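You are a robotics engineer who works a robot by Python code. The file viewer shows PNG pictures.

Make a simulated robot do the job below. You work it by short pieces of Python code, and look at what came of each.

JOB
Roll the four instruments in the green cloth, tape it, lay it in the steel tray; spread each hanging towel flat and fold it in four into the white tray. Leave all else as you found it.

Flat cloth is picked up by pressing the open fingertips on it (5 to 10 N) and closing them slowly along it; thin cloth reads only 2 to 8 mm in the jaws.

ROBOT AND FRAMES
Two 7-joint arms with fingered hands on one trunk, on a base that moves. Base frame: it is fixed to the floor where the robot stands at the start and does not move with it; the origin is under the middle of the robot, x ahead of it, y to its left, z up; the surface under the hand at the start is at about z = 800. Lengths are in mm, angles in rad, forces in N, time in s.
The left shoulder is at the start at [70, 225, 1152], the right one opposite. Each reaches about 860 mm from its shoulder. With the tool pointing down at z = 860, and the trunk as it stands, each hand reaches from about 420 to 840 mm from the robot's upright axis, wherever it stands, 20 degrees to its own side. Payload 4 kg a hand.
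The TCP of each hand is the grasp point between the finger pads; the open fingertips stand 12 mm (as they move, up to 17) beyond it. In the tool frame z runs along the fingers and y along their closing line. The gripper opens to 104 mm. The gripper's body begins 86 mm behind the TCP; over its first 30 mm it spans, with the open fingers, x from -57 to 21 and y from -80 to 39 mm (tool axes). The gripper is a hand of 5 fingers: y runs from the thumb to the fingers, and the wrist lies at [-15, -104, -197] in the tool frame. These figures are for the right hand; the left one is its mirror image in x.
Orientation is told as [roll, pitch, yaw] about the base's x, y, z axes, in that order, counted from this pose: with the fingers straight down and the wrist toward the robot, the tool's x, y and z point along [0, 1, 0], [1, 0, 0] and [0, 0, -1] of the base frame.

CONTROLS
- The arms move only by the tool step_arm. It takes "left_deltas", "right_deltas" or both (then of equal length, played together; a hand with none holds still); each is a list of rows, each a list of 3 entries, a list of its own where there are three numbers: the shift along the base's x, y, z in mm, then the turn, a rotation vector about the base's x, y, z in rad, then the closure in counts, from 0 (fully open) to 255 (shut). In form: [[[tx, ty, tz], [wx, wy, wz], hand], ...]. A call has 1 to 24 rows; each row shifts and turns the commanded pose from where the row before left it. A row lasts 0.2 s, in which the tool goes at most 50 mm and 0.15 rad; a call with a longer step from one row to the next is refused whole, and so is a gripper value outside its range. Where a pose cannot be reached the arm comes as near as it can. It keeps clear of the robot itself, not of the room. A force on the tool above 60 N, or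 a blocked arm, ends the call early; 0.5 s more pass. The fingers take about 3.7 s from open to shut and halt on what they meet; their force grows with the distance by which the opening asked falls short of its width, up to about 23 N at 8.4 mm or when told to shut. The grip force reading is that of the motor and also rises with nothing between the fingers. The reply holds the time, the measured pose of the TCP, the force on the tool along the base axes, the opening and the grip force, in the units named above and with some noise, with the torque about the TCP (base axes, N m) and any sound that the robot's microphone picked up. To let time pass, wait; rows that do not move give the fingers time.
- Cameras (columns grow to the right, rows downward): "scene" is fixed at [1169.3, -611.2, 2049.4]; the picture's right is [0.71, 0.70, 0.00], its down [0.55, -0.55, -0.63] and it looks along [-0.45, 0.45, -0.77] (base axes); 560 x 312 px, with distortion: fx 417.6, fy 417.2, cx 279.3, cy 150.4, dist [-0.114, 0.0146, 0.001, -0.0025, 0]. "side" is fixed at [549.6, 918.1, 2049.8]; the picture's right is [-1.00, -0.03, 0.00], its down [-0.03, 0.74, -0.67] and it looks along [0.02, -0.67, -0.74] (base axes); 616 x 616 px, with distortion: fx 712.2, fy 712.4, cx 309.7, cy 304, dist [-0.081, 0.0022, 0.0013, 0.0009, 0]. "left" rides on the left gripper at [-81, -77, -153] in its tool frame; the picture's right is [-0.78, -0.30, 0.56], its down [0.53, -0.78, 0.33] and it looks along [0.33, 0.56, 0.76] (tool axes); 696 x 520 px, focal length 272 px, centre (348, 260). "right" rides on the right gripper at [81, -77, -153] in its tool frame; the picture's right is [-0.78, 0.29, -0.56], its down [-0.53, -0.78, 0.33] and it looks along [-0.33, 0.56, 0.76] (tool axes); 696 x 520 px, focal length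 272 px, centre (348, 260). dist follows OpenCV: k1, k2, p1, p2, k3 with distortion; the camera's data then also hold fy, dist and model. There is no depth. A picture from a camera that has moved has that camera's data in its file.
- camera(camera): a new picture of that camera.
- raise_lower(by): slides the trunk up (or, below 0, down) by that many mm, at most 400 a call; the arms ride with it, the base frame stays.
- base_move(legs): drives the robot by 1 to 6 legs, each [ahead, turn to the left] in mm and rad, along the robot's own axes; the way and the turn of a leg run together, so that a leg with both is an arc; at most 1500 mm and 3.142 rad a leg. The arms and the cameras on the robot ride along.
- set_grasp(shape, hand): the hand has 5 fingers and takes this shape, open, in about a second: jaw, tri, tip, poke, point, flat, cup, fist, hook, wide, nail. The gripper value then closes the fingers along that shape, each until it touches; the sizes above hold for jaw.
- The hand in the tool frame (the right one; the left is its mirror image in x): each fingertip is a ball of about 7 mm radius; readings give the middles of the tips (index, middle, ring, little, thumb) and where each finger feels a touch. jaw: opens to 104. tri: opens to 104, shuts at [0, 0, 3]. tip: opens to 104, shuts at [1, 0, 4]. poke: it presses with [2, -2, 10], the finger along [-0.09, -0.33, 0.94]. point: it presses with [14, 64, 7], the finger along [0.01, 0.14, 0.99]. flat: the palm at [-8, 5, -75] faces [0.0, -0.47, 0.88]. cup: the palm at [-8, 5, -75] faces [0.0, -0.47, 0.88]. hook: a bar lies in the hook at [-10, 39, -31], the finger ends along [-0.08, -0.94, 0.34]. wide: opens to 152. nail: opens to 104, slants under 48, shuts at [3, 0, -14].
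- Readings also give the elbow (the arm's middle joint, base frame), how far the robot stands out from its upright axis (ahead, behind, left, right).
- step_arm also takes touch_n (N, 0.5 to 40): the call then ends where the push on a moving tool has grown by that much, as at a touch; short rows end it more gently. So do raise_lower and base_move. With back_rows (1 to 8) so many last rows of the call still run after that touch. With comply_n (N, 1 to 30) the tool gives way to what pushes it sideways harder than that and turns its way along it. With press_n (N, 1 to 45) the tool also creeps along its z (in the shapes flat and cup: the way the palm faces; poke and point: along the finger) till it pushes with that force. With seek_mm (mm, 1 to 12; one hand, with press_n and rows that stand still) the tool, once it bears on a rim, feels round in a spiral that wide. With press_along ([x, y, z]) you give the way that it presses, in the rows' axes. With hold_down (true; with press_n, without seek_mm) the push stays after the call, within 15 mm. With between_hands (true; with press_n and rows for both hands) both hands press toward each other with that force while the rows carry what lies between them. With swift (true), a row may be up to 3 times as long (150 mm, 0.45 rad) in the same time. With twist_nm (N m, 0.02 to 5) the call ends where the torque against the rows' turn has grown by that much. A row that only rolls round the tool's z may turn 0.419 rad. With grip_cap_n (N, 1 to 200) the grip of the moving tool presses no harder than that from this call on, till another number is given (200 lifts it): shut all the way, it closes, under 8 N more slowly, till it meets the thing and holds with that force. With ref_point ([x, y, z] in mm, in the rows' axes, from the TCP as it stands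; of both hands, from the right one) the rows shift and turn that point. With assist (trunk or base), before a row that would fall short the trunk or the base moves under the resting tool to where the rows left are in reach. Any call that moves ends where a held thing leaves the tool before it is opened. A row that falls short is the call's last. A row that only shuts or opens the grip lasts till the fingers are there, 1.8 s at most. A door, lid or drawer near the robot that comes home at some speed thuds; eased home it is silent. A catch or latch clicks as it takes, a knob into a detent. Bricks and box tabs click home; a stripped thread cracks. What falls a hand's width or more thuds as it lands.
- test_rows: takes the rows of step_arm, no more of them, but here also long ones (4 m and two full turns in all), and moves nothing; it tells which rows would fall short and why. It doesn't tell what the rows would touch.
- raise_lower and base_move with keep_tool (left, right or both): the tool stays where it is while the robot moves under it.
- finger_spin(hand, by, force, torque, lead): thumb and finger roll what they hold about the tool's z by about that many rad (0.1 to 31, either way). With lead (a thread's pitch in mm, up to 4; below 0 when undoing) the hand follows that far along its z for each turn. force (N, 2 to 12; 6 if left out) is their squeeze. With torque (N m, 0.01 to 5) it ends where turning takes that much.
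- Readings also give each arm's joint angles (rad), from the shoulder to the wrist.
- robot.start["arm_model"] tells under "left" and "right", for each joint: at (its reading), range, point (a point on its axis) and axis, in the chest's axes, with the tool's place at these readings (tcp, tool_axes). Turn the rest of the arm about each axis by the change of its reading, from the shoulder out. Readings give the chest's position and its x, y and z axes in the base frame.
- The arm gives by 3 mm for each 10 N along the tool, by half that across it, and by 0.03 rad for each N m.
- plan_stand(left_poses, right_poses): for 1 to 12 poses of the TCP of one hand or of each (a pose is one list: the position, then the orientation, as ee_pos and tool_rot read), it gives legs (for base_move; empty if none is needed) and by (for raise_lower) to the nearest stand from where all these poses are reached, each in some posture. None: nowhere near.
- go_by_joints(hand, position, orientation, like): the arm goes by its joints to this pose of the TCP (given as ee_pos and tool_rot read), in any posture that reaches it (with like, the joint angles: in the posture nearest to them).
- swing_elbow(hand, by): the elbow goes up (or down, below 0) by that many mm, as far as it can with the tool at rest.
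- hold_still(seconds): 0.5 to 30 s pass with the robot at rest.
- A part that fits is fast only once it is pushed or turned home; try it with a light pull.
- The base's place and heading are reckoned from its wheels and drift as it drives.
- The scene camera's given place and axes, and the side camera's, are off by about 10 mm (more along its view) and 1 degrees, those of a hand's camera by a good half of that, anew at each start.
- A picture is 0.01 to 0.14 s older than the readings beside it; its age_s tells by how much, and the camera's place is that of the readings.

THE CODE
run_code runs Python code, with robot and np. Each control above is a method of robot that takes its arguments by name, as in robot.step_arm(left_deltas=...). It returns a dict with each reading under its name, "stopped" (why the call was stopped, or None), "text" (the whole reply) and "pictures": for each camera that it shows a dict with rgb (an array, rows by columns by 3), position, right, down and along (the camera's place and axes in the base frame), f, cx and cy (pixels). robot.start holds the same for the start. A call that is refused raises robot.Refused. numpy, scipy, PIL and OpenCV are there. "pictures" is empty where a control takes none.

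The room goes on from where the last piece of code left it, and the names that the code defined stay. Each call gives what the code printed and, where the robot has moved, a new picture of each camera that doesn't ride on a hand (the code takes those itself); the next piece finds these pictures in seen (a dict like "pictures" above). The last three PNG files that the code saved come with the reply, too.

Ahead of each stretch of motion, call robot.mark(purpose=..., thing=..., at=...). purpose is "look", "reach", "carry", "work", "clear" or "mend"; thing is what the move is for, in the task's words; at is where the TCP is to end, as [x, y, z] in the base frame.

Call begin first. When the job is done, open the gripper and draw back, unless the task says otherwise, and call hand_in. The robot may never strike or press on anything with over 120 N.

Request:
begin()

```text
The code runs in /workdir/runs/start0.
time_s: 0.0
left_ee_pos: [543.1, 241.1, 1298.3]
left_tool_rot: [0.0, 0.0, 0.0]
left_contact_force: [0.0, 0.0, 0.0]
left_moment: [0.0, 0.0, 0.0]
left_finger_gap: 103.6
left_finger_force: 0.0
left_shape: jaw
left_fingertips: [[-6.2, 57.7, 4.1], [11.0, 58.9, 4.1], [27.9, 60.7, 0.2], [42.7, 57.0, -19.4], [0.5, -59.2, 2.0]]
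left_joint angles: [2.243, 0.759, -1.447, 1.454, 1.573, -1.712, 0.696]
left_elbow: [267.0, 438.0, 1311.0]
right_ee_pos: [491.9, -129.0, 1259.2]
right_tool_rot: [0.0, 0.002, 0.002]
right_contact_force: [0.0, 0.0, 0.0]
right_moment: [0.0, 0.0, 0.0]
right_finger_gap: 103.6
right_finger_force: 0.1
right_shape: jaw
right_fingertips: [[6.5, 57.9, 2.6], [-10.9, 59.9, 4.6], [-28.2, 58.7, 0.0], [-42.4, 57.4, -19.8], [0.6, -59.2, 1.8]]
right_joint angles: [2.272, 0.644, -1.485, 1.723, -1.506, 1.681, -2.058]
right_elbow: [280.0, -407.0, 1331.0]
trunk travel left (down, up): [-647.0, 293.0]
robot x, y, heading: [-4.2, -2.6, 0.003]
stands out: [620.0, 270.0, 510.0, 480.0]
chest position: [0.3, -0.0, 1151.6]
chest axes: [[1.0, 0.0, -0.0002], [0.0, 1.0, 0.0], [0.0002, 0.0, 1.0]]
at 0 s; pictures: scene, side
```

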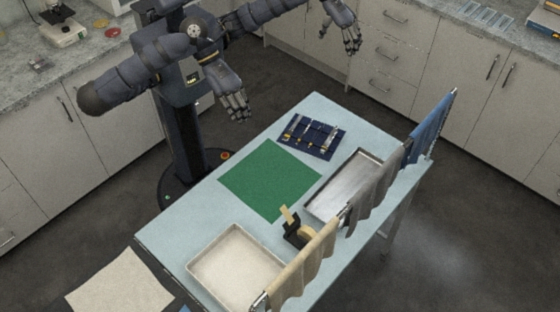

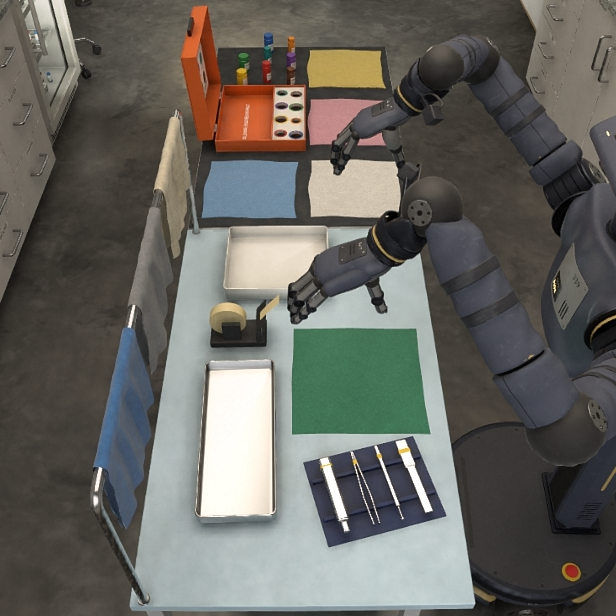

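```python
import numpy as np, cv2, os, json, time
from PIL import Image
print(os.getcwd())
print(robot.start.keys())
print(robot.start['text'][:3000])
for k,v in robot.start['pictures'].items():
    print(k,{a:b for a,b in v.items() if a!='rgb'})
print(json.dumps(robot.start['arm_model'])[:4000])
P={}
for c in ['scene','side','left','right']:
    r=robot.camera(camera=c)
    P[c]=r['pictures'][c]
    print(c,{a:b for a,b in P[c].items() if a!='rgb'})
def save(name,img,s=1):
    im=Image.fromarray(np.asarray(img).astype(np.uint8))
    if s!=1: im=im.resize((int(im.width*s),int(im.height*s)),Image.LANCZOS)
    im.save(name)
save('l.png',P['left']['rgb'],1.5)
save('r.png',P['right']['rgb'],1.5)
save('sc.png',P['scene']['rgb'],3)
```

```text
/workdir/runs/start0
dict_keys(['stopped', 'text', 'time_s', 'left_ee_pos', 'left_tool_rot', 'left_contact_force', 'left_moment', 'left_finger_gap', 'left_finger_force', 'left_shape', 'left_fingertips', 'left_joint angles', 'left_elbow', 'right_ee_pos', 'right_tool_rot', 'right_contact_force', 'right_moment', 'right_finger_gap', 'right_finger_force', 'right_shape', 'right_fingertips', 'right_joint angles', 'right_elbow', 'trunk travel left (down, up)', 'robot x, y, heading', 'stands out', 'chest position', 'chest axes', 'pictures', 'arm_model'])
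time_s: 0.0
left_ee_pos: [543.1, 241.1, 1298.3]
left_tool_rot: [0.0, 0.0, 0.0]
left_contact_force: [0.0, 0.0, 0.0]
left_moment: [0.0, 0.0, 0.0]
left_finger_gap: 103.6
left_finger_force: 0.0
left_shape: jaw
left_fingertips: [[-6.2, 57.7, 4.1], [11.0, 58.9, 4.1], [27.9, 60.7, 0.2], [42.7, 57.0, -19.4], [0.5, -59.2, 2.0]]
left_joint angles: [2.243, 0.759, -1.447, 1.454, 1.573, -1.712, 0.696]
left_elbow: [267.0, 438.0, 1311.0]
right_ee_pos: [491.9, -129.0, 1259.2]
right_tool_rot: [0.0, 0.002, 0.002]
right_contact_force: [0.0, 0.0, 0.0]
right_moment: [0.0, 0.0, 0.0]
right_finger_gap: 103.6
right_finger_force: 0.1
right_shape: jaw
right_fingertips: [[6.5, 57.9, 2.6], [-10.9, 59.9, 4.6], [-28.2, 58.7, 0.0], [-42.4, 57.4, -19.8], [0.6, -59.2, 1.8]]
right_joint angles: [2.272, 0.644, -1.485, 1.723, -1.506, 1.681, -2.058]
right_elbow: [280.0, -407.0, 1331.0]
trunk travel left (down, up): [-647.0, 293.0]
robot x, y, heading: [-4.2, -2.6, 0.003]
stands out: [620.0, 270.0, 510.0, 480.0]
chest position: [0.3, -0.0, 1151.6]
chest axes: [[1.0, 0.0, -0.0002], [0.0, 1.0, 0.0], [0.0002, 0.0, 1.0]]
scene {'position': array([1169.3, -611.2, 2049.4]), 'right': array([0.7093, 0.7049, 0.    ]), 'down': array([ 0.545 , -0.5484, -0.6342]), 'along': array([-0.447 ,  0.4498, -0.7732]), 'f': 417.6, 'cx': 279.3, 'cy': 150.4, 'fy': 417.2, 'dist': array([-0.114 ,  0.0146,  0.001 , -0.0025,  0.    ]), 'model': 'radial', 'age_s': 0.118}
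right {'position': array([ 414.3,  -48.4, 1412. ]), 'right': array([ 0.2979, -0.7749,  0.5574]), 'down': array([-0.7759, -0.5367, -0.3314]), 'along': array([ 0.556 , -0.3337, -0.7613]), 'f': 272.1, 'cx': 348.0, 'cy': 260.0, 'age_s': 0.11}
left {'position': array([ 467.3,  160. , 1450.3]), 'right': array([-0.2946, -0.777 , -0.5563]), 'down': array([-0.777 ,  0.5336, -0.3338]), 'along': array([ 0.5563,  0.3339, -0.761 ]), 'f': 272.1, 'cx': 348.0, 'cy': 260.0, 'age_s': 0.108}
side {'position': array([ 549.6,  918.1, 2049.8]), 'right': array([-0.9994, -0.0338,  0.    ]), 'down': array([-0.0252,  0.7435, -0.6682]), 'along': array([ 0.0226, -0.6678, -0.744 ]), 'f': 712.2, 'cx': 309.7, 'cy': 304.0, 'fy': 712.4, 'dist': array([-0.081 ,  0.0022,  0.0013,  0.0009,  0.    ]), 'model': 'radial', 'age_s': 0.119}
{"left": {"at": [2.2424, 0.75922, -1.44705, 1.45456, 1.57272, -1.71269, 0.69691], "range": [[-1.15192, 2.96706], [-0.40143, 2.56563], [-2.56563, 2.56563], [0.03491, 2.51327], [-2.86234, 2.86234], [-2.00713, 2.00713], [-3.00197, 3.00197]], "point": [[69.8, 155.0, 0.1], [69.8, 225.0, 0.1], [126.0, 293.1, 44.8], [266.3, 437.7, 159.5], [328.2, 390.0, 223.9], [437.9, 256.1, 344.1], [471.0, 256.1, 300.2]], "axis": [[0.0, -1.0, 0.0], [-0.6223, 0.0, 0.7827], [-0.5678, -0.6883, -0.4515], [0.6841, -0.0895, -0.7239], [-0.5206, 0.6352, -0.5705], [-0.5122, -0.767, -0.3866], [-0.6026, 0.0002, 0.798]], "slides": [false, false, false, false, false, false, false], "tcp": [542.5, 241.1, 147.0], "tool_axes": [[-0.0001, 1.0, -0.0003], [1.0, 0.0001, 0.001], [0.001, -0.0003, -1.0]]}, "right": {"at": [2.27277, 0.64315, -1.4858, 1.72247, -1.50709, 1.68145, -2.05774], "range": [[-1.15192, 2.96706], [-0.40143, 2.56563], [-2.56563, 2.56563], [0.03491, 2.51327], [-2.86234, 2.86234], [-2.00713, 2.00713],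 [-3.00197, 3.00197]], "point": [[69.8, -155.0, 0.1], [69.8, -225.0, 0.1], [130.2, -284.4, 51.2], [279.4, -407.0, 179.6], [322.9, -329.3, 227.7], [387.0, -144.1, 305.2], [420.1, -144.1, 261.2]], "axis": [[0.0, -1.0, 0.0], [0.6459, 0.0, -0.7634], [0.6109, -0.5998, 0.5168], [-0.6825, -0.068, 0.7277], [0.3044, 0.8787, 0.3676], [-0.7066, 0.4672, -0.5315], [0.6013, 0.0004, -0.799]], "slides": [false, false, false, false, false, false, false], "tcp": [491.3, -129.0, 107.9], "tool_axes": [[-0.0009, 1.0, -0.0002], [1.0, 0.0009, -0.0007], [-0.0007, -0.0002, -1.0]]}}
scene {'position': array([1169.3, -611.2, 2049.4]), 'right': array([0.7093, 0.7049, 0.    ]), 'down': array([ 0.545 , -0.5484, -0.6342]), 'along': array([-0.447 ,  0.4498, -0.7732]), 'f': 417.6, 'cx': 279.3, 'cy': 150.4, 'fy': 417.2, 'dist': array([-0.114 ,  0.0146,  0.001 , -0.0025,  0.    ]), 'model': 'radial', 'age_s': 0.118}
side {'position': array([ 549.6,  918.1, 2049.8]), 'right': array([-0.9994, -0.0338,  0.    ]), 'down': array([-0.0252,  0.7435, -0.6682]), 'along': array([ 0.0226, -0.6678, -0.744 ]), 'f': 712.2, 'cx': 309.7, 'cy': 304.0, 'fy': 712.4, 'dist': array([-0.081 ,  0.0022,  0.0013,  0.0009,  0.    ]), 'model': 'radial', 'age_s': 0.119}
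left {'position': array([ 467.3,  160. , 1450.3]), 'right': array([-0.2946, -0.777 , -0.5563]), 'down': array([-0.777 ,  0.5336, -0.3338]), 'along': array([ 0.5563,  0.3339, -0.761 ]), 'f': 272.1, 'cx': 348.0, 'cy': 260.0, 'age_s': 0.108}
right {'position': array([ 414.3,  -48.4, 1412. ]), 'right': array([ 0.2979, -0.7749,  0.5574]), 'down': array([-0.7759, -0.5367, -0.3314]), 'along': array([ 0.556 , -0.3337, -0.7613]), 'f': 272.1, 'cx': 348.0, 'cy': 260.0, 'age_s': 0.11}
at 0 s; pictures: l.png, r.png, sc.png
```

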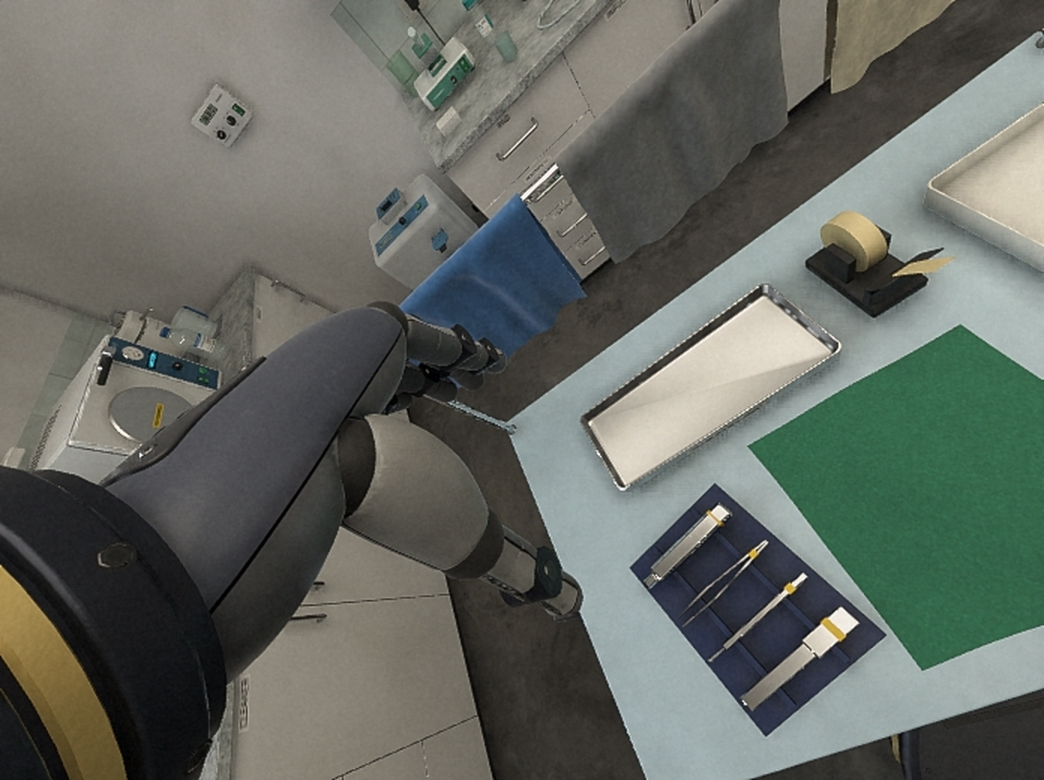

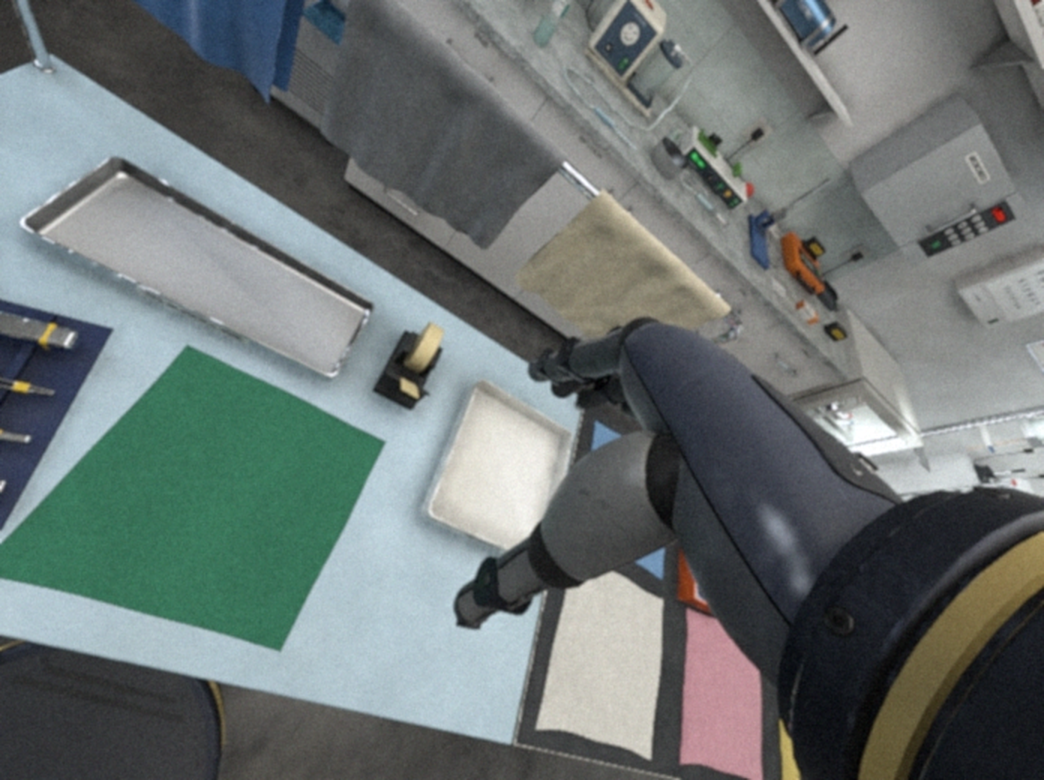

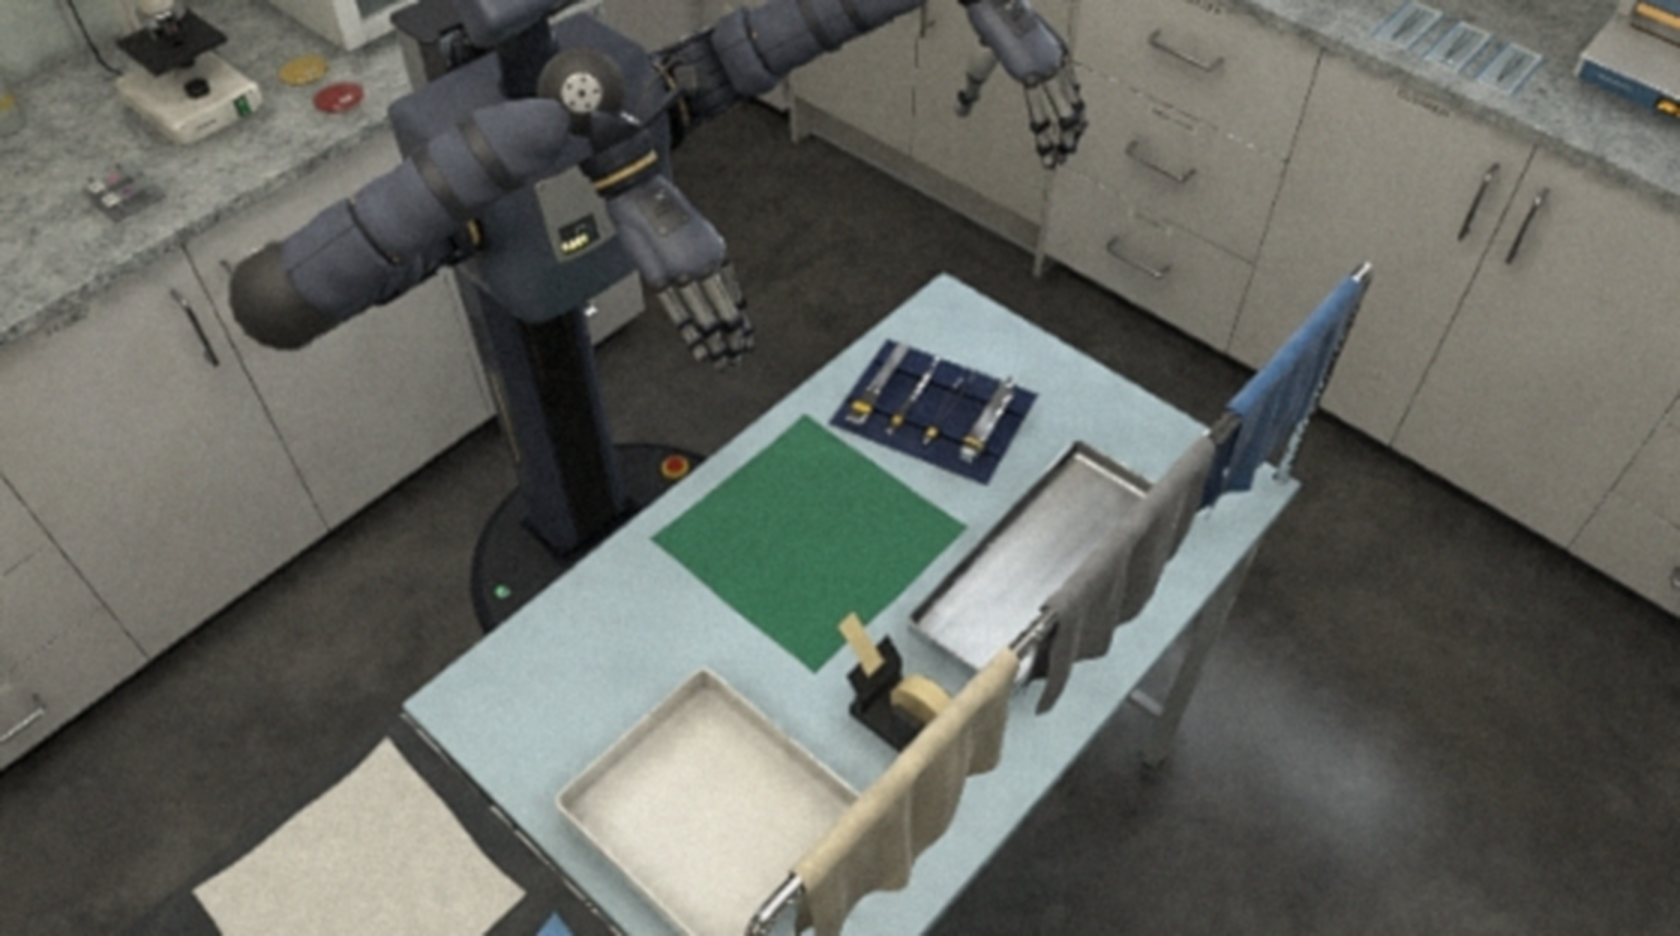

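```python
def grab(c,n=1):
    ims=[]
    for i in range(n):
        r=robot.camera(camera=c); p=r['pictures'][c]; ims.append(p['rgb'].astype(np.float32))
    p=dict(p); p['rgb']=np.mean(ims,0); p['name']=c
    return p
A={c:grab(c,6) for c in ['scene','side','left','right']}
def crop(p,x0,y0,x1,y1,s,name=None,grid=0,pts=None,gamma=1.0):
    img=p['rgb'] if isinstance(p,dict) else p
    im=np.asarray(img,np.float32)[y0:y1,x0:x1]
    if gamma!=1: im=255*(im/255)**gamma
    im=cv2.resize(im,None,fx=s,fy=s,interpolation=cv2.INTER_CUBIC).clip(0,255).astype(np.uint8).copy()
    if grid:
        for x in range((x0//grid+1)*grid,x1,grid):
            X=int((x-x0+0.5)*s); cv2.line(im,(X,0),(X,8),(255,0,0),1); cv2.putText(im,str(x),(X-12,20),0,0.4,(255,0,0),1)
        for y in range((y0//grid+1)*grid,y1,grid):
            Y=int((y-y0+0.5)*s); cv2.line(im,(0,Y),(8,Y),(255,0,0),1); cv2.putText(im,str(y),(10,Y+4),0,0.4,(255,0,0),1)
        for x in range((x0//grid+1)*grid,x1,grid):
            for y in range((y0//grid+1)*grid,y1,grid):
                cv2.circle(im,(int((x-x0+0.5)*s),int((y-y0+0.5)*s)),1,(255,0,0),-1)
    if pts is not None:
        for q in pts:
            cv2.drawMarker(im,(int((q[0]-x0+0.5)*s),int((q[1]-y0+0.5)*s)),(255,0,255),cv2.MARKER_CROSS,9,1)
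    if name: Image.fromarray(im).save(name)
    return im
crop(A['side'],180,280,470,560,4,'a.png',20)
crop(A['left'],400,110,696,510,3,'b.png',20)
crop(A['left'],520,125,660,225,8,'c.png',10,gamma=0.7)
```

```text
at 0 s; pictures: a.png, b.png, c.png
```

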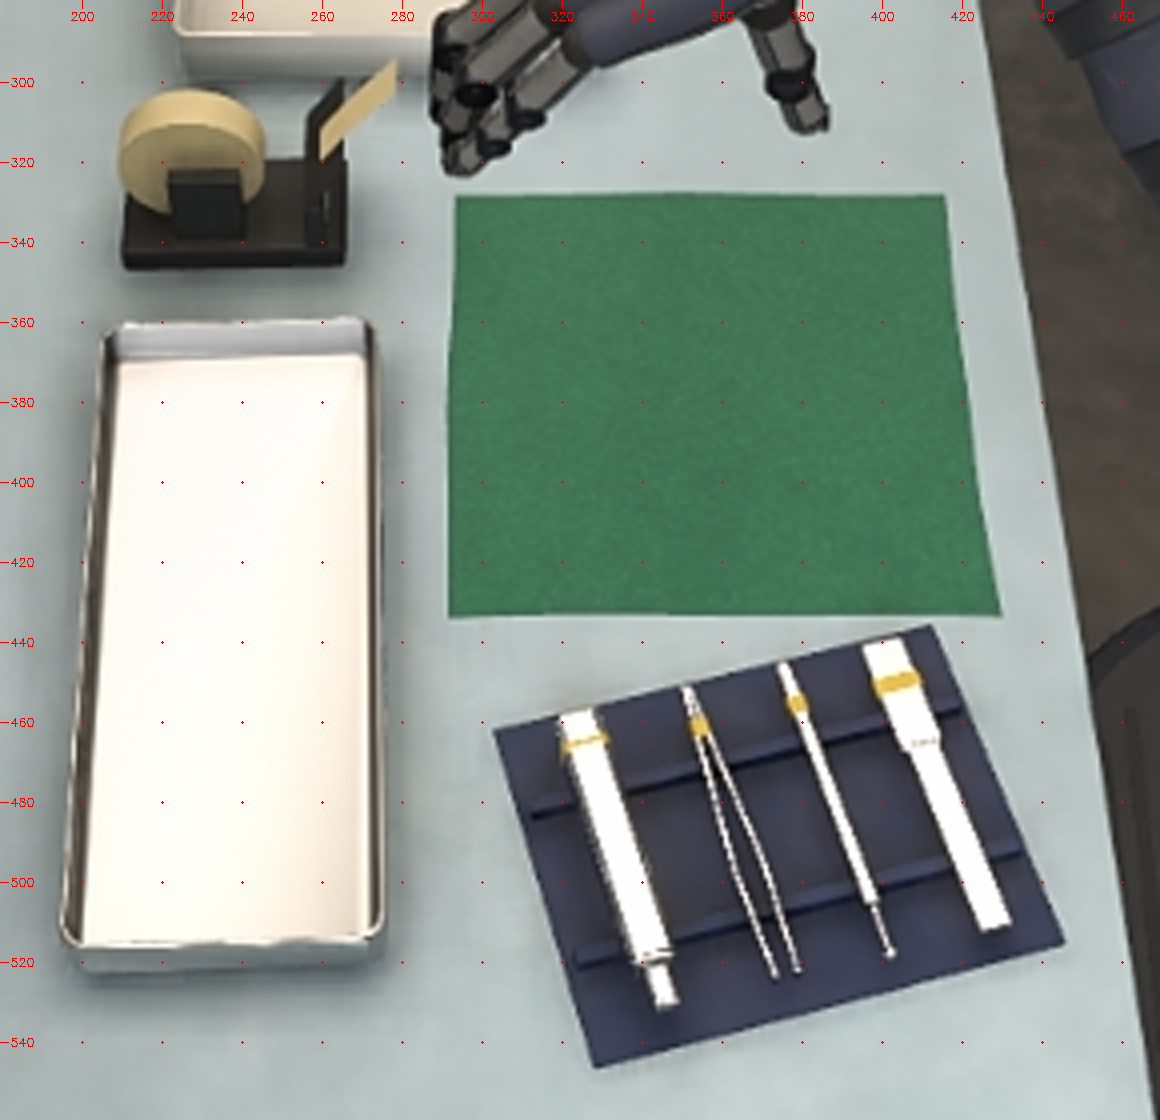

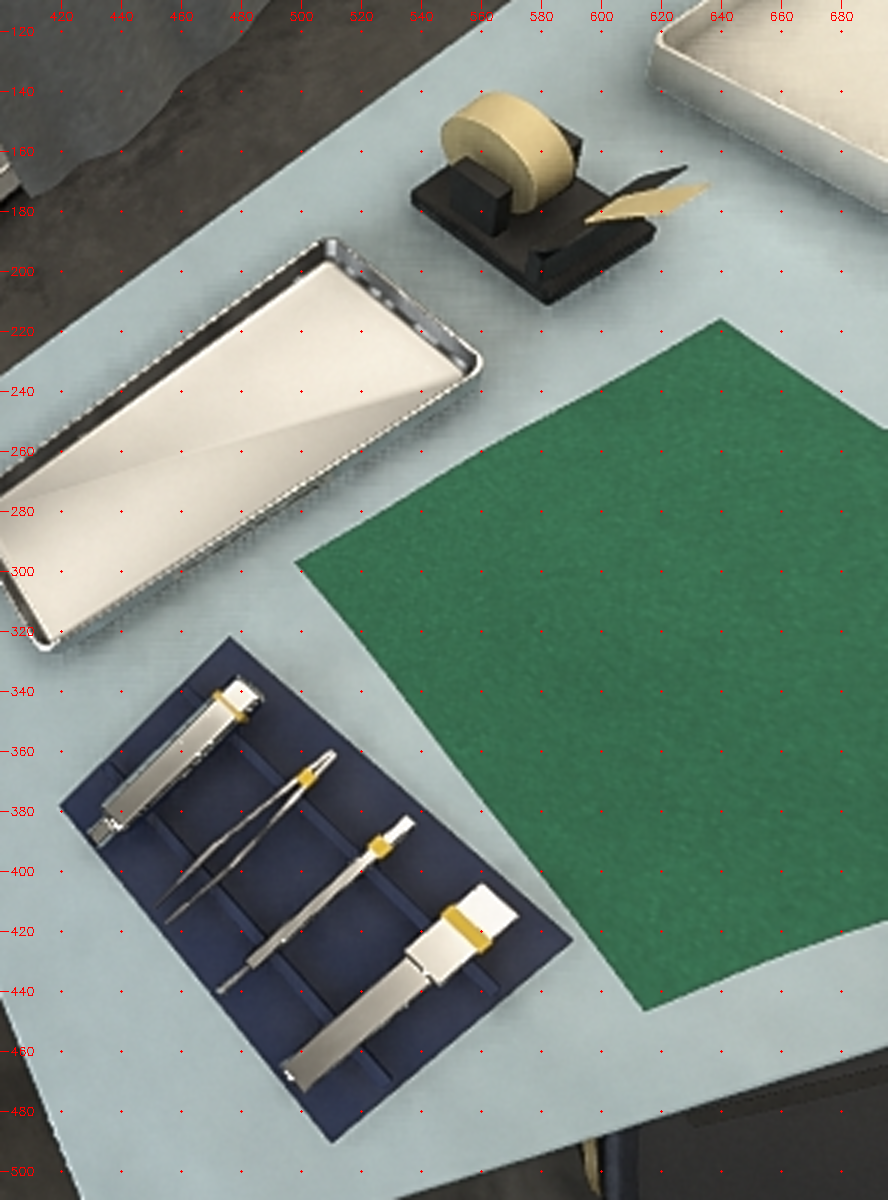

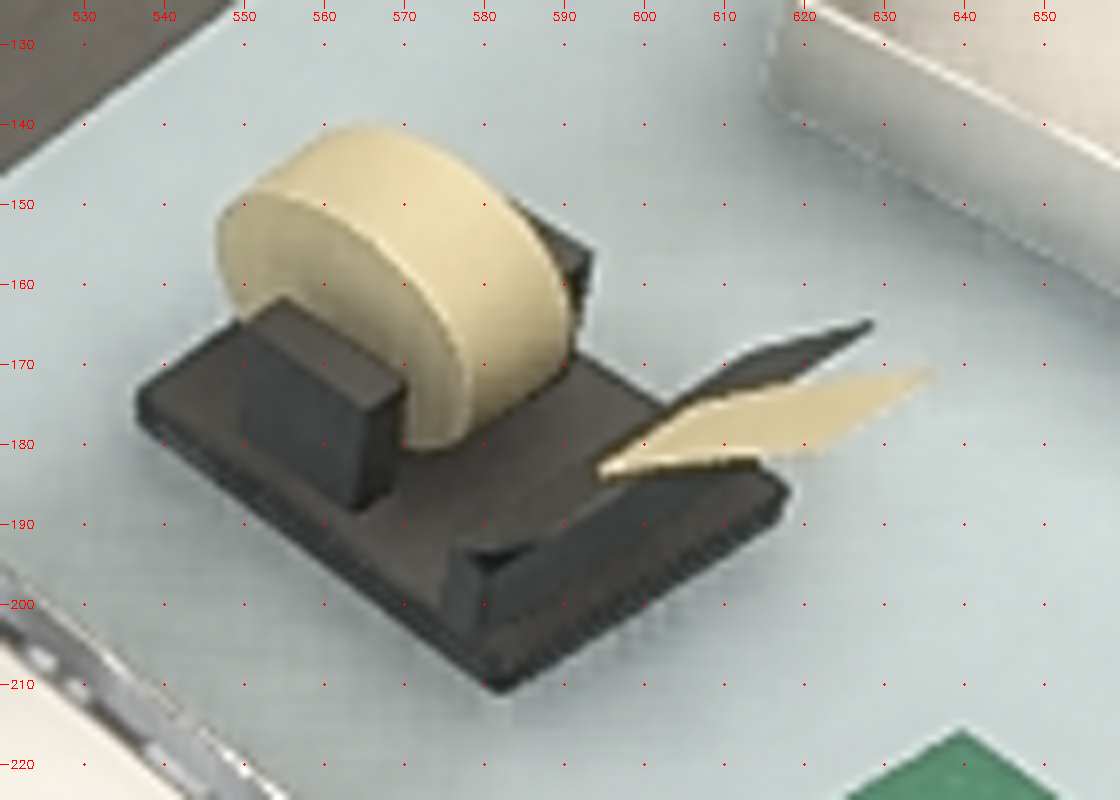

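```python
crop(A['side'],195,280,295,360,10,'a.png',10,gamma=0.7)
crop(A['right'],0,20,400,500,2.6,'b.png',20)
crop(A['scene'],120,80,470,312,4,'c.png',20)
```

```text
at 0 s; pictures: a.png, b.png, c.png
```

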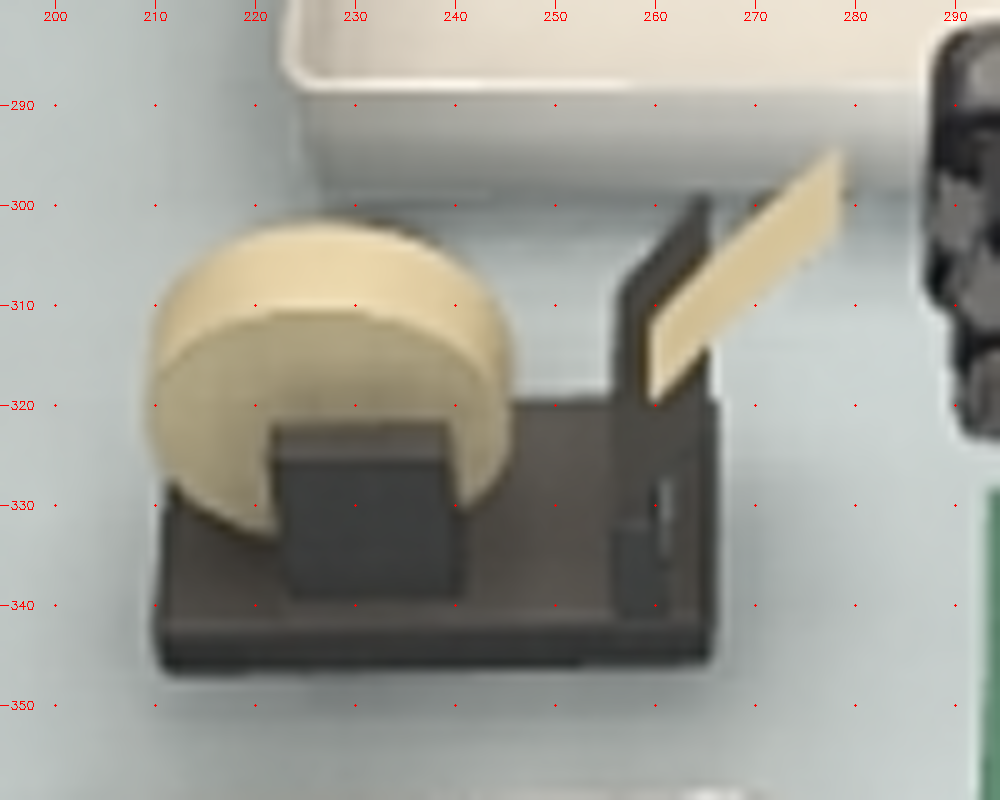

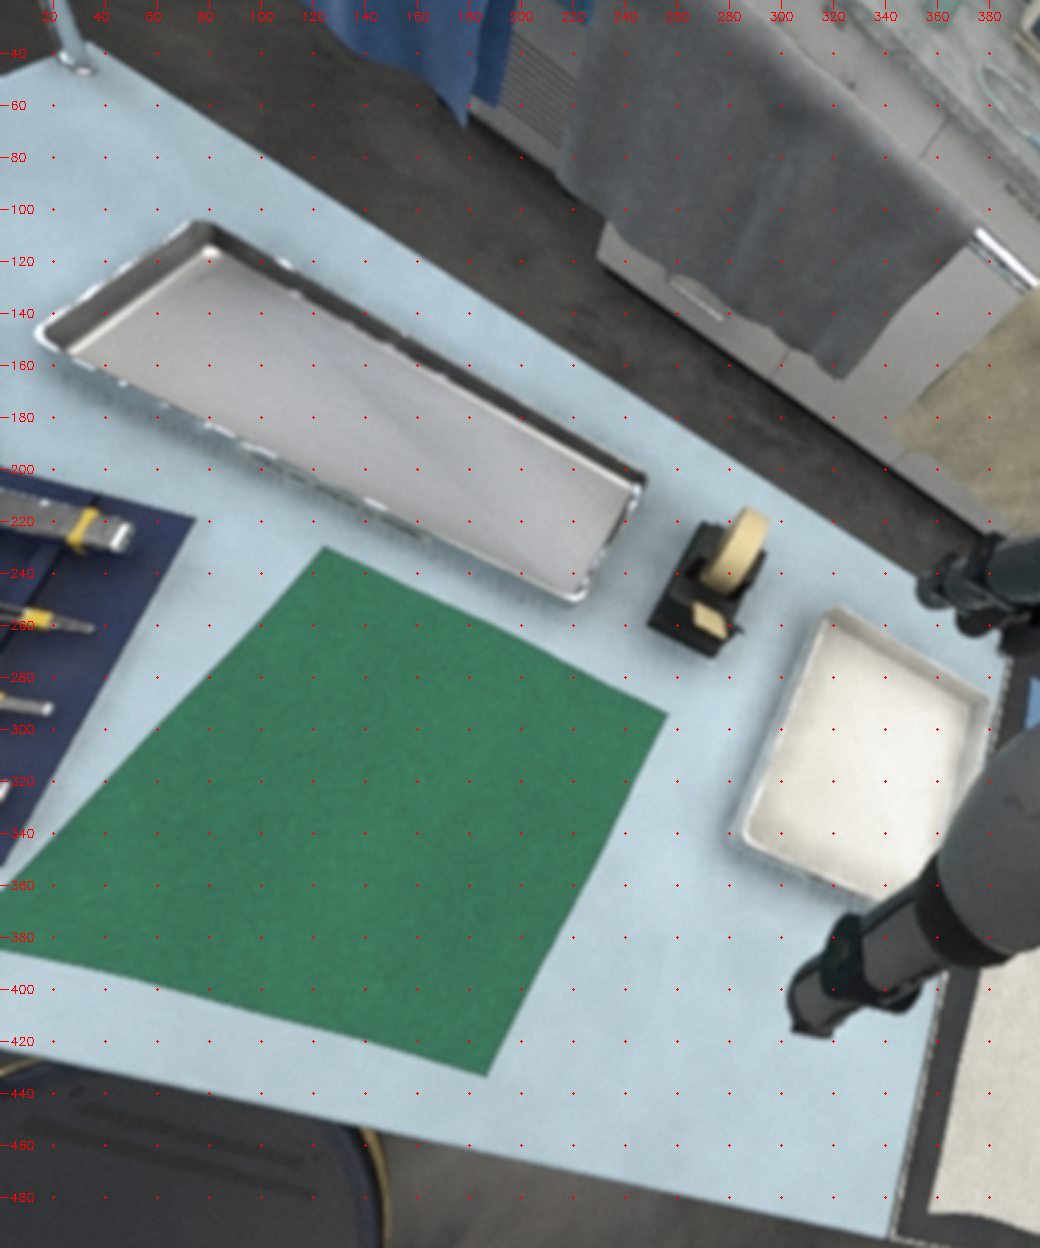

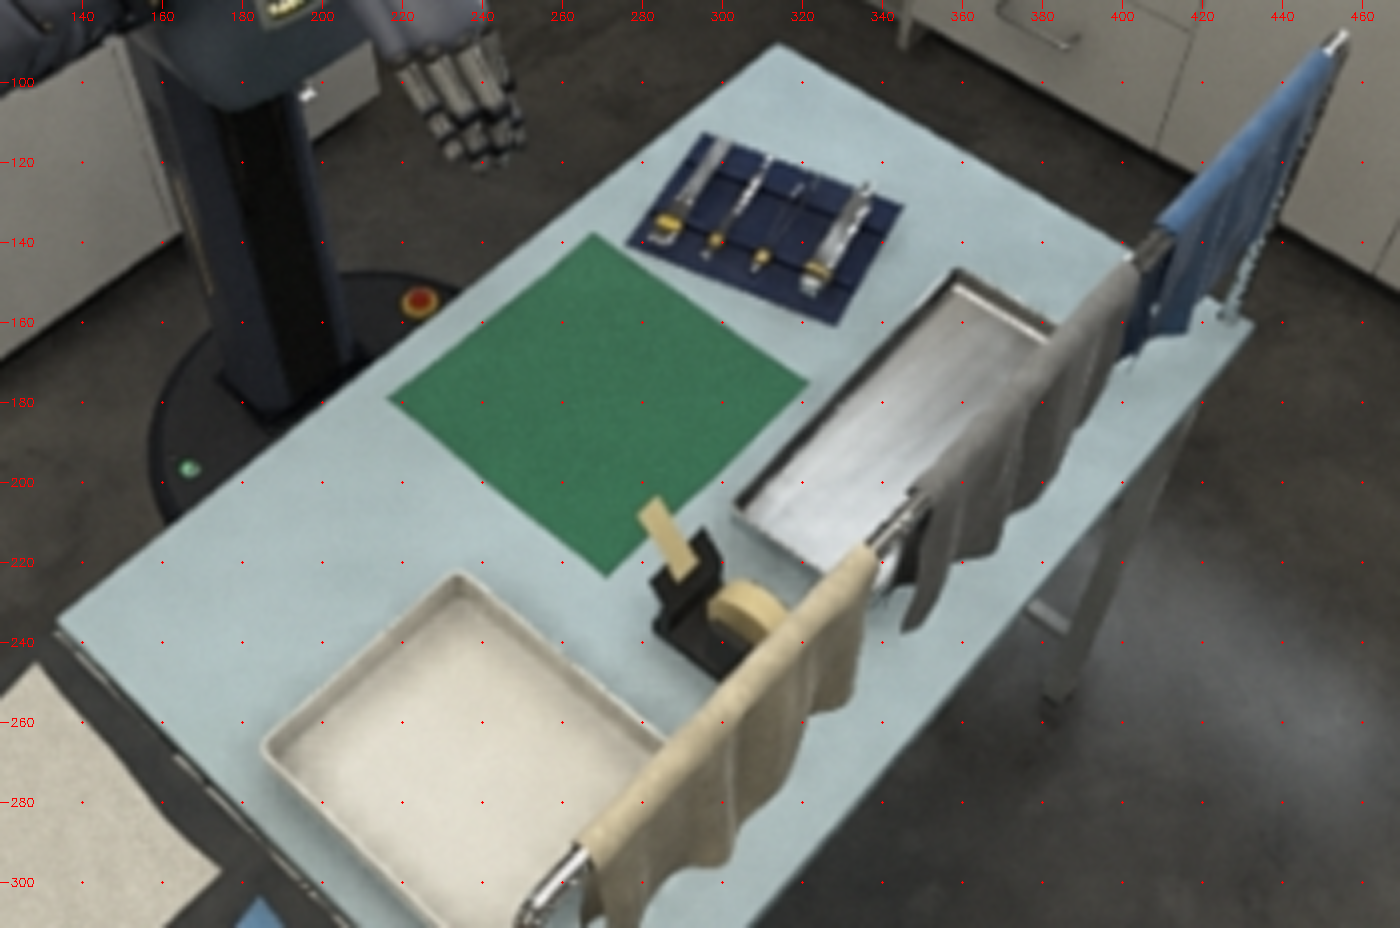

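```python
from scipy.spatial.transform import Rotation as Rot
from scipy.optimize import least_squares
CAL={c:np.zeros(6) for c in ['scene','side','left','right']}
def campose(p,cal=None):
    R=np.array([p['right'],p['down'],p['along']]).T
    U,_,Vt=np.linalg.svd(R); R=U@Vt
    c=(cal if cal is not None else CAL)[p['name']]
    return np.array(p['position'])+R@c[:3], R@Rot.from_rotvec(c[3:]).as_matrix()
def proj(p,X,cal=None):
    o,R=campose(p,cal); X=np.atleast_2d(np.array(X,float))
    q=(X-o)@R; x=q[:,0]/q[:,2]; y=q[:,1]/q[:,2]
    if 'dist' in p:
        k1,k2,p1,p2,k3=p['dist']; r2=x*x+y*y; f=1+k1*r2+k2*r2**2+k3*r2**3
        x,y=x*f+2*p1*x*y+p2*(r2+2*x*x), y*f+p1*(r2+2*y*y)+2*p2*x*y
    return np.stack([p['f']*x+p['cx']-0.5*PH(p),p.get('fy',p['f'])*y+p['cy']-0.5*PH(p)],1)
def PH(p): return 1.0
def ray(p,uv,cal=None):
    o,R=campose(p,cal); uv=np.atleast_2d(np.array(uv,float))+0.5*PH(p)
    K=np.array([[p['f'],0,p['cx']],[0,p.get('fy',p['f']),p['cy']],[0,0,1]])
    if 'dist' in p:
        xy=cv2.undistortPointsIter(uv.reshape(-1,1,2),K,np.array(p['dist']),None,None,(3,50,1e-9)).reshape(-1,2)
    else: xy=(uv-[p['cx'],p['cy']])/p['f']
    d=np.c_[xy,np.ones(len(xy))]@R.T
    return o,d/np.linalg.norm(d,axis=1)[:,None]
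def onz(p,uv,z,cal=None):
    o,d=ray(p,uv,cal); return o+d*((z-o[2])/d[:,2])[:,None]
def onplane(p,uv,ax,val):
    o,d=ray(p,uv); return o+d*((val-o[ax])/d[:,ax])[:,None]
def tri(obs,cal=None):
    M=np.zeros((3,3)); b=np.zeros(3)
    for p,uv in obs:
        o,d=ray(p,uv,cal); d=d[0]; Q=np.eye(3)-np.outer(d,d); M+=Q; b+=Q@o
    X=np.linalg.solve(M,b)
    r=least_squares(lambda X:np.concatenate([proj(p,X,cal)[0]-uv for p,uv in obs]),X)
    return r.x,np.round(r.fun,1)
S,L,Rr,C=A['side'],A['left'],A['right'],A['scene']
OBS={
'G_fr':[(S,(293.2,328.3)),(L,(639.7,215.7)),(Rr,(256.5,294.2)),(C,(271,223.5))],
'G_nr':[(S,(415.8,328.2)),(Rr,(186.5,433.5)),(C,(216,178.7))],
'G_fl':[(S,(291.5,433.5)),(L,(497.3,297.2)),(Rr,(124,229.5)),(C,(321.7,174.8))],
'G_nl':[(S,(429.8,433.2)),(L,(614.2,446.5)),(C,(267.7,137.2))],
'M_fr':[(S,(302.7,462)),(L,(475.8,321.5)),(Rr,(75,219)),(C,(328.5,160.7))],
'M_nr':[(S,(412.5,435.3)),(L,(590.7,422.8)),(C,(275.5,140.3))],
'M_fl':[(S,(328.3,546.5)),(L,(419,378)),(C,(345.5,130.7))],
'M_nl':[(S,(445.8,515.2)),(L,(510.2,490.5)),(C,(295,112.5))],
'T_fl':[(Rr,(35,35.5)),(C,(433,160.5))],
'T_nr':[(Rr,(341,495)),(C,(133.5,234.8))],
'tp_tl':[(S,(279,301.5)),(L,(622,181)),(C,(284.2,203.5))],
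'tp_tr':[(S,(278.3,293.8)),(L,(636.5,170.7)),(C,(278.8,208.5))],
'tp_bl':[(S,(259.7,320)),(L,(594,184)),(C,(294,221.5))],
'tp_br':[(S,(259.2,311.5)),(L,(606.5,174.5)),(C,(288.5,225))],
}
np.set_printoptions(precision=1,suppress=True,linewidth=160)
for k,o in OBS.items(): print(k,*tri(o))
crop(A['side'],80,90,260,616,2.4,'a.png',20)
crop(A['left'],250,0,696,300,3,'b.png',20)
crop(A['right'],80,0,520,260,3,'c.png',20)
```

```text
G_fr [ 641.2 -132.7  793.6] [-8.3 -0.6  3.3  4.5 -1.2 -2.4 -3.2 -1.6]
G_nr [ 354.7 -150.6  783.7] [-7.1 -0.4 -3.   1.6 -5.2 -0.3]
G_fl [625.9 145.9 788.8] [-6.8  0.2  4.2  4.  -0.9 -2.  -3.2 -1.3]
G_nl [346.4 136.1 784. ] [-9.   1.4  1.   4.3 -3.  -1.1]
M_fr [599.9 211.  789. ] [-6.7  0.2  4.1  4.4 -0.8 -2.1 -3.9 -0.9]
M_nr [382.7 144.4 789.1] [-8.9  1.   1.1  4.5 -3.  -1.4]
M_fl [544.5 385.8 793.1] [-6.4  0.2  2.2  4.6 -3.2 -2.9]
M_nl [326.4 317.  784.7] [-8.1  1.6  1.4  4.3 -2.9 -1.7]
T_fl [900.5 520.8 769.1] [-0.1 -0.3 -0.5  0.8]
T_nr [ 345.6 -495.8  797.9] [-1.  -1.8 -3.6 -1.7]
tp_tl [667.6 -96.9 924. ] [-9.  -0.5  2.3  3.8 -3.3 -3.9]
tp_tr [ 670.8 -120.   923.1] [-9.  -0.5  2.5  3.8 -2.4 -3.7]
tp_bl [711.6 -97.  862.4] [-8.5 -0.8  2.3  4.  -3.6 -3.6]
tp_br [ 713.4 -118.8  866.7] [-8.1 -1.   2.4  4.  -2.4 -3.2]
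at 0 s; pictures: a.png, b.png, c.png
```

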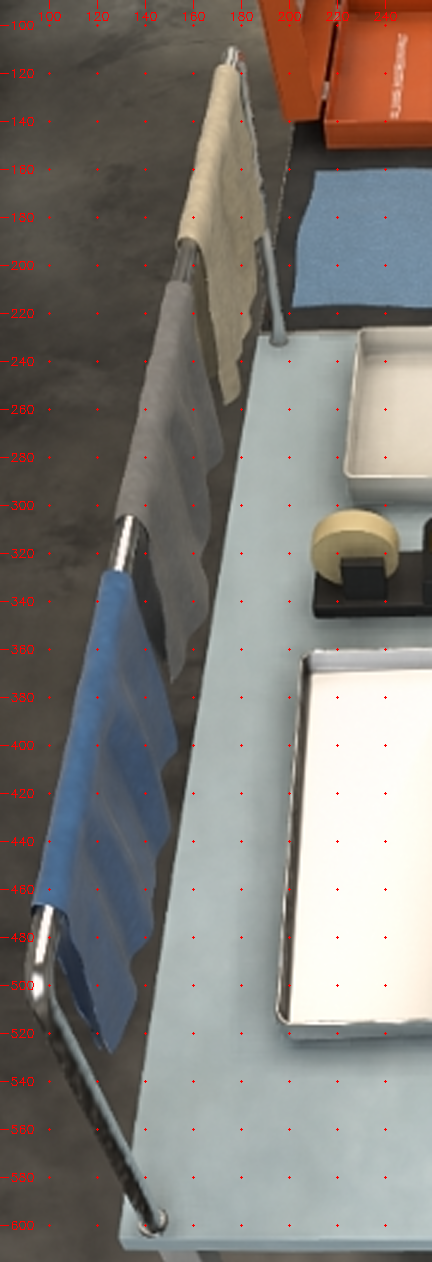

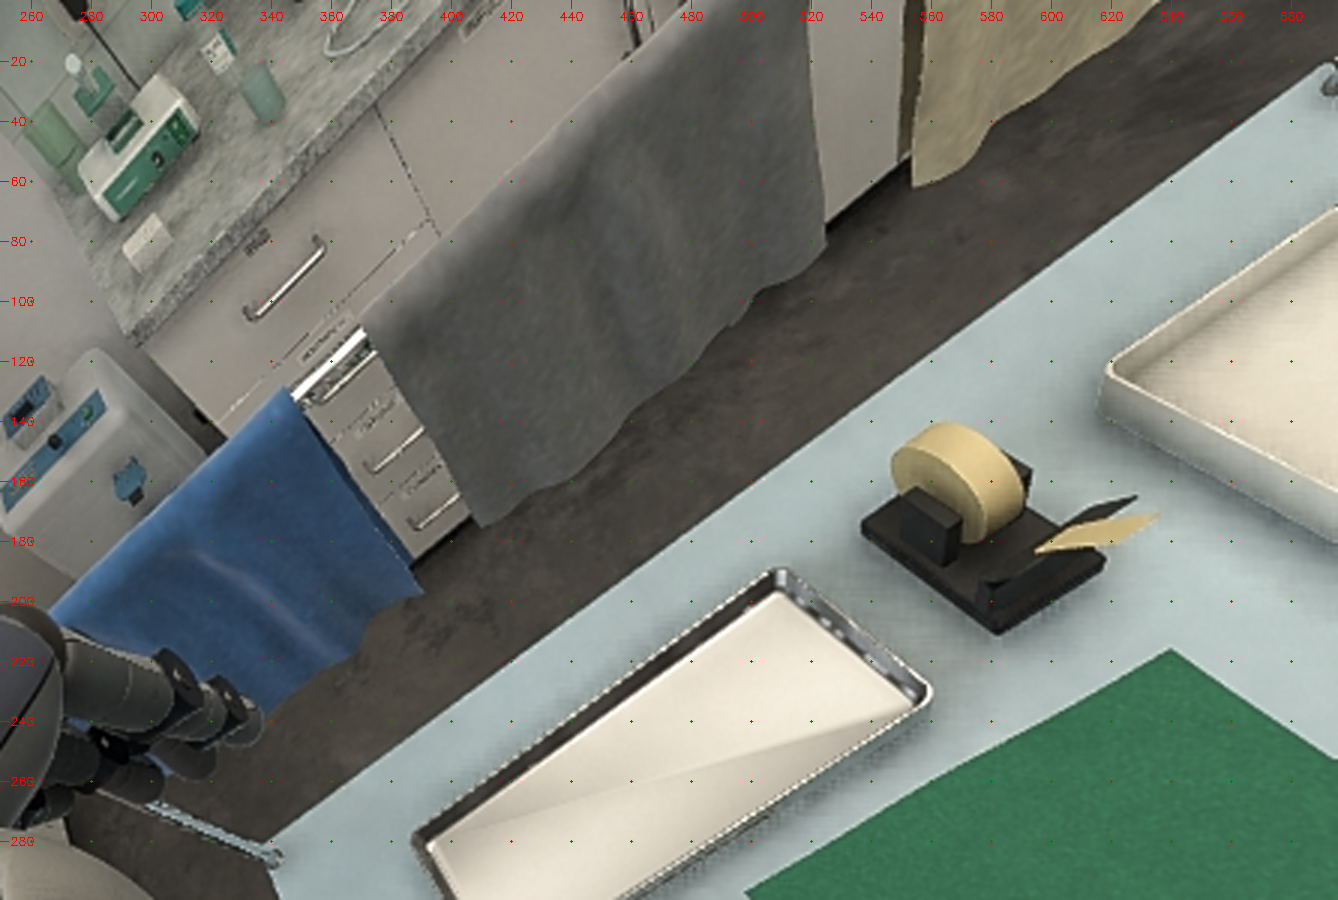

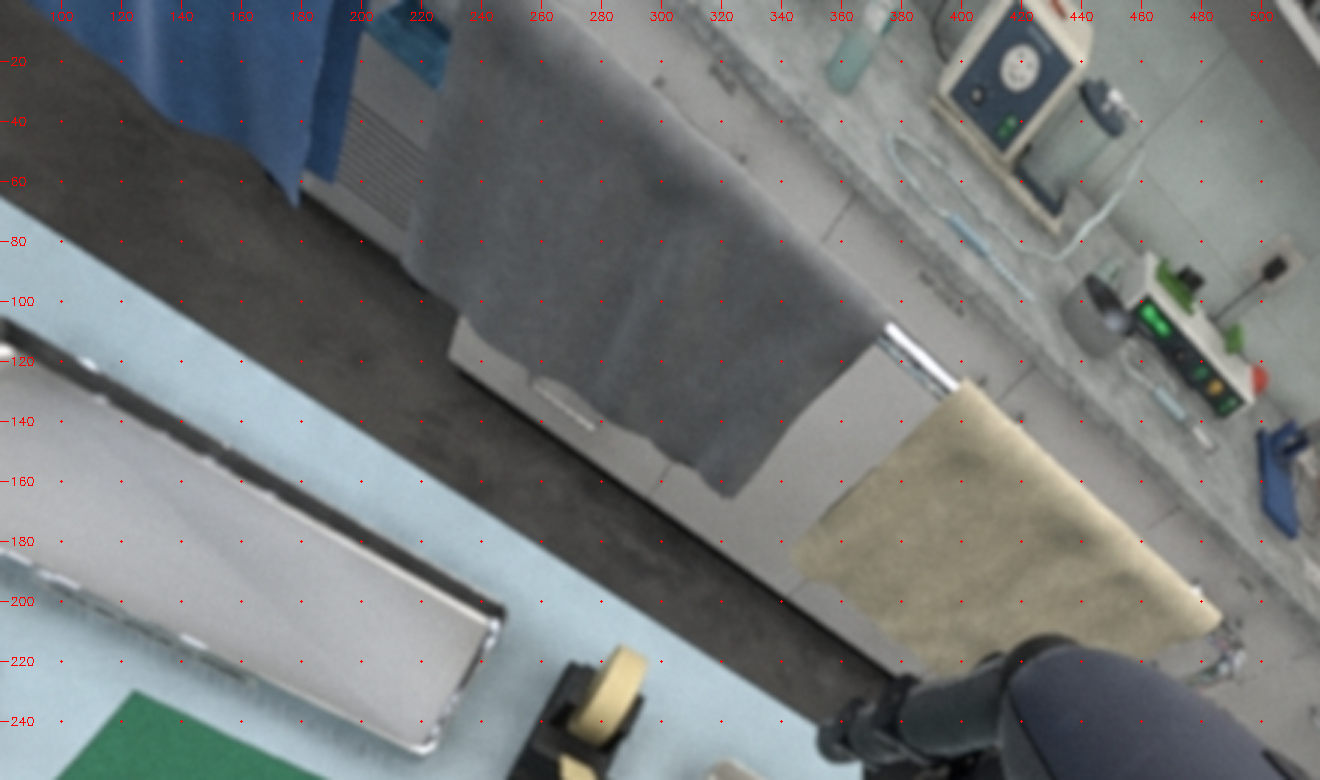

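```python
OBS.update({
'blue_nr':[(L,(390.5,197.5)),(Rr,(179,68.5)),(S,(153.3,403.5))],
'grey_nl':[(L,(410,175)),(Rr,(213,87.5)),(S,(151.5,374.5))],
'grey_nr':[(L,(524.7,81.5)),(Rr,(322,165.5))],
'beige_nl':[(L,(553.7,61.7)),(Rr,(343,185)),(S,(173,258.5))],
'T_fl':[(Rr,(35,35.5)),(C,(433,160.5)),(S,(129.5,606.5))],
})
CN=['scene','side','left','right']
def BA(OBS,flat,zt=None,known={},verbose=True):
    names=list(OBS); X0=np.array([tri(OBS[k])[0] if len(OBS[k])>1 else known[k][0] for k in names])
    def unpack(v):
        return {c:v[6*i:6*i+6]*[1,1,1,1e-3,1e-3,1e-3] for i,c in enumerate(CN)}, v[24], v[25:].reshape(-1,3)
    def f(v):
        cal,z,X=unpack(v); r=[]
        for k,x in zip(names,X):
            for p,uv in OBS[k]: r+=list((proj(p,x,cal)[0]-uv)/0.5)
            if k in flat: r.append((x[2]-z-flat[k])/0.7)
            if k in known: r+=list((x-known[k][0])/known[k][1])
        for c in CN:
            s=np.array([8,8,12,.012,.012,.012]) if c in('scene','side') else np.array([4,4,6,.007,.007,.007])
            r+=list(cal[c]/s)
        r.append((z-800)/15 if zt is None else (z-zt)/0.5)
        return np.array(r)
    v0=np.r_[np.concatenate([CAL[c]*[1,1,1,1e3,1e3,1e3] for c in CN]),800,X0.ravel()]
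    res=least_squares(f,v0,loss='soft_l1',f_scale=2)
    cal,z,X=unpack(res.x)
    if verbose:
        print('z',z,'cost',res.cost)
        for c in CN: print(c,cal[c][:3],np.degrees(cal[c][3:]).round(2).tolist())
        for k,x in zip(names,X): print(k,x,np.concatenate([proj(p,x,cal)[0]-uv for p,uv in OBS[k]]))
    return cal,z,dict(zip(names,X))
FLAT={'G_fr':2,'G_nr':2,'G_fl':2,'G_nl':2,'M_fr':2,'M_nr':2,'M_fl':2,'M_nl':2}
cal,z,X=BA(OBS,FLAT)
CAL.update(cal)
```

```text
z 793.80936608055 cost 17.877702846705272
scene [-3.5 -0.6 -7.8] [0.27, -0.4, -0.17]
side [-3.2 -2.   5.2] [0.06, -0.58, -0.43]
left [3.6 4.2 0.1] [-0.18, 0.32, 0.04]
right [ 1.  -5.8 -2.4] [-0.09, -0.03, 0.15]
G_fr [ 641.1 -134.7  795.8] [ 0.2 -0.3 -0.1  0.2  0.1  0.   0.1  0.2]
G_nr [ 361.2 -147.9  795.7] [-0.4 -0.4 -0.3  0.2  0.1  0.2]
G_fl [626.7 145.3 795.7] [ 0.5  0.1  0.2 -0.2  0.1 -0.3  0.5 -0.1]
G_nl [346.3 131.8 795.6] [ 0.  -0.2 -0.1 -0.  -0.  -0.4]
M_fr [600.9 210.3 796.1] [ 0.3  0.4  0.1  0.2  0.3 -0.3 -0.1  0.5]
M_nr [382.  139.5 796. ] [ 0.   0.3  0.1 -0.1 -0.3  0.2]
M_fl [546.2 380.9 795.8] [-0.   0.   0.1 -0.   0.  -0.1]
M_nl [327.3 310.3 795.6] [ 0.1 -0.2 -0.1 -0.  -0.1 -0.3]
T_fl [889.2 506.4 792.2] [-0.5  0.3  0.1  0.1 -0.4 -0.3]
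T_nr [ 344.5 -499.   796.7] [0.  0.  0.1 0. ]
tp_tl [ 667.8 -101.9  919.9] [-0.2  0.5  0.  -0.2 -0.6 -0.3]
tp_tr [ 670.9 -125.1  918.9] [-0.1  0.5  0.3 -0.2  0.3 -0.2]
tp_bl [ 712.6 -101.7  858.9] [-0.2 -0.  -0.2  0.1 -0.7 -0.1]
tp_br [ 714.3 -123.6  863.1] [ 0.3 -0.3 -0.   0.1  0.5  0.3]
blue_nr [868.  211.3 986.3] [-0.2 -0.  -0.3  0.3 -0.2 -0.3]
grey_nl [880.7 152.8 992.1] [-0.3  0.4  0.7 -0.2  0.3  0.1]
grey_nr [ 874.6  -89.5 1015.2] [ 0.1  0.2  0.2 -0.2]
beige_nl [ 895.9 -154.4  989.1] [ 0.2 -0.1 -0.3 -0.1 -0.2 -0. ]
at 0 s; pictures: none, as the robot has not moved
```

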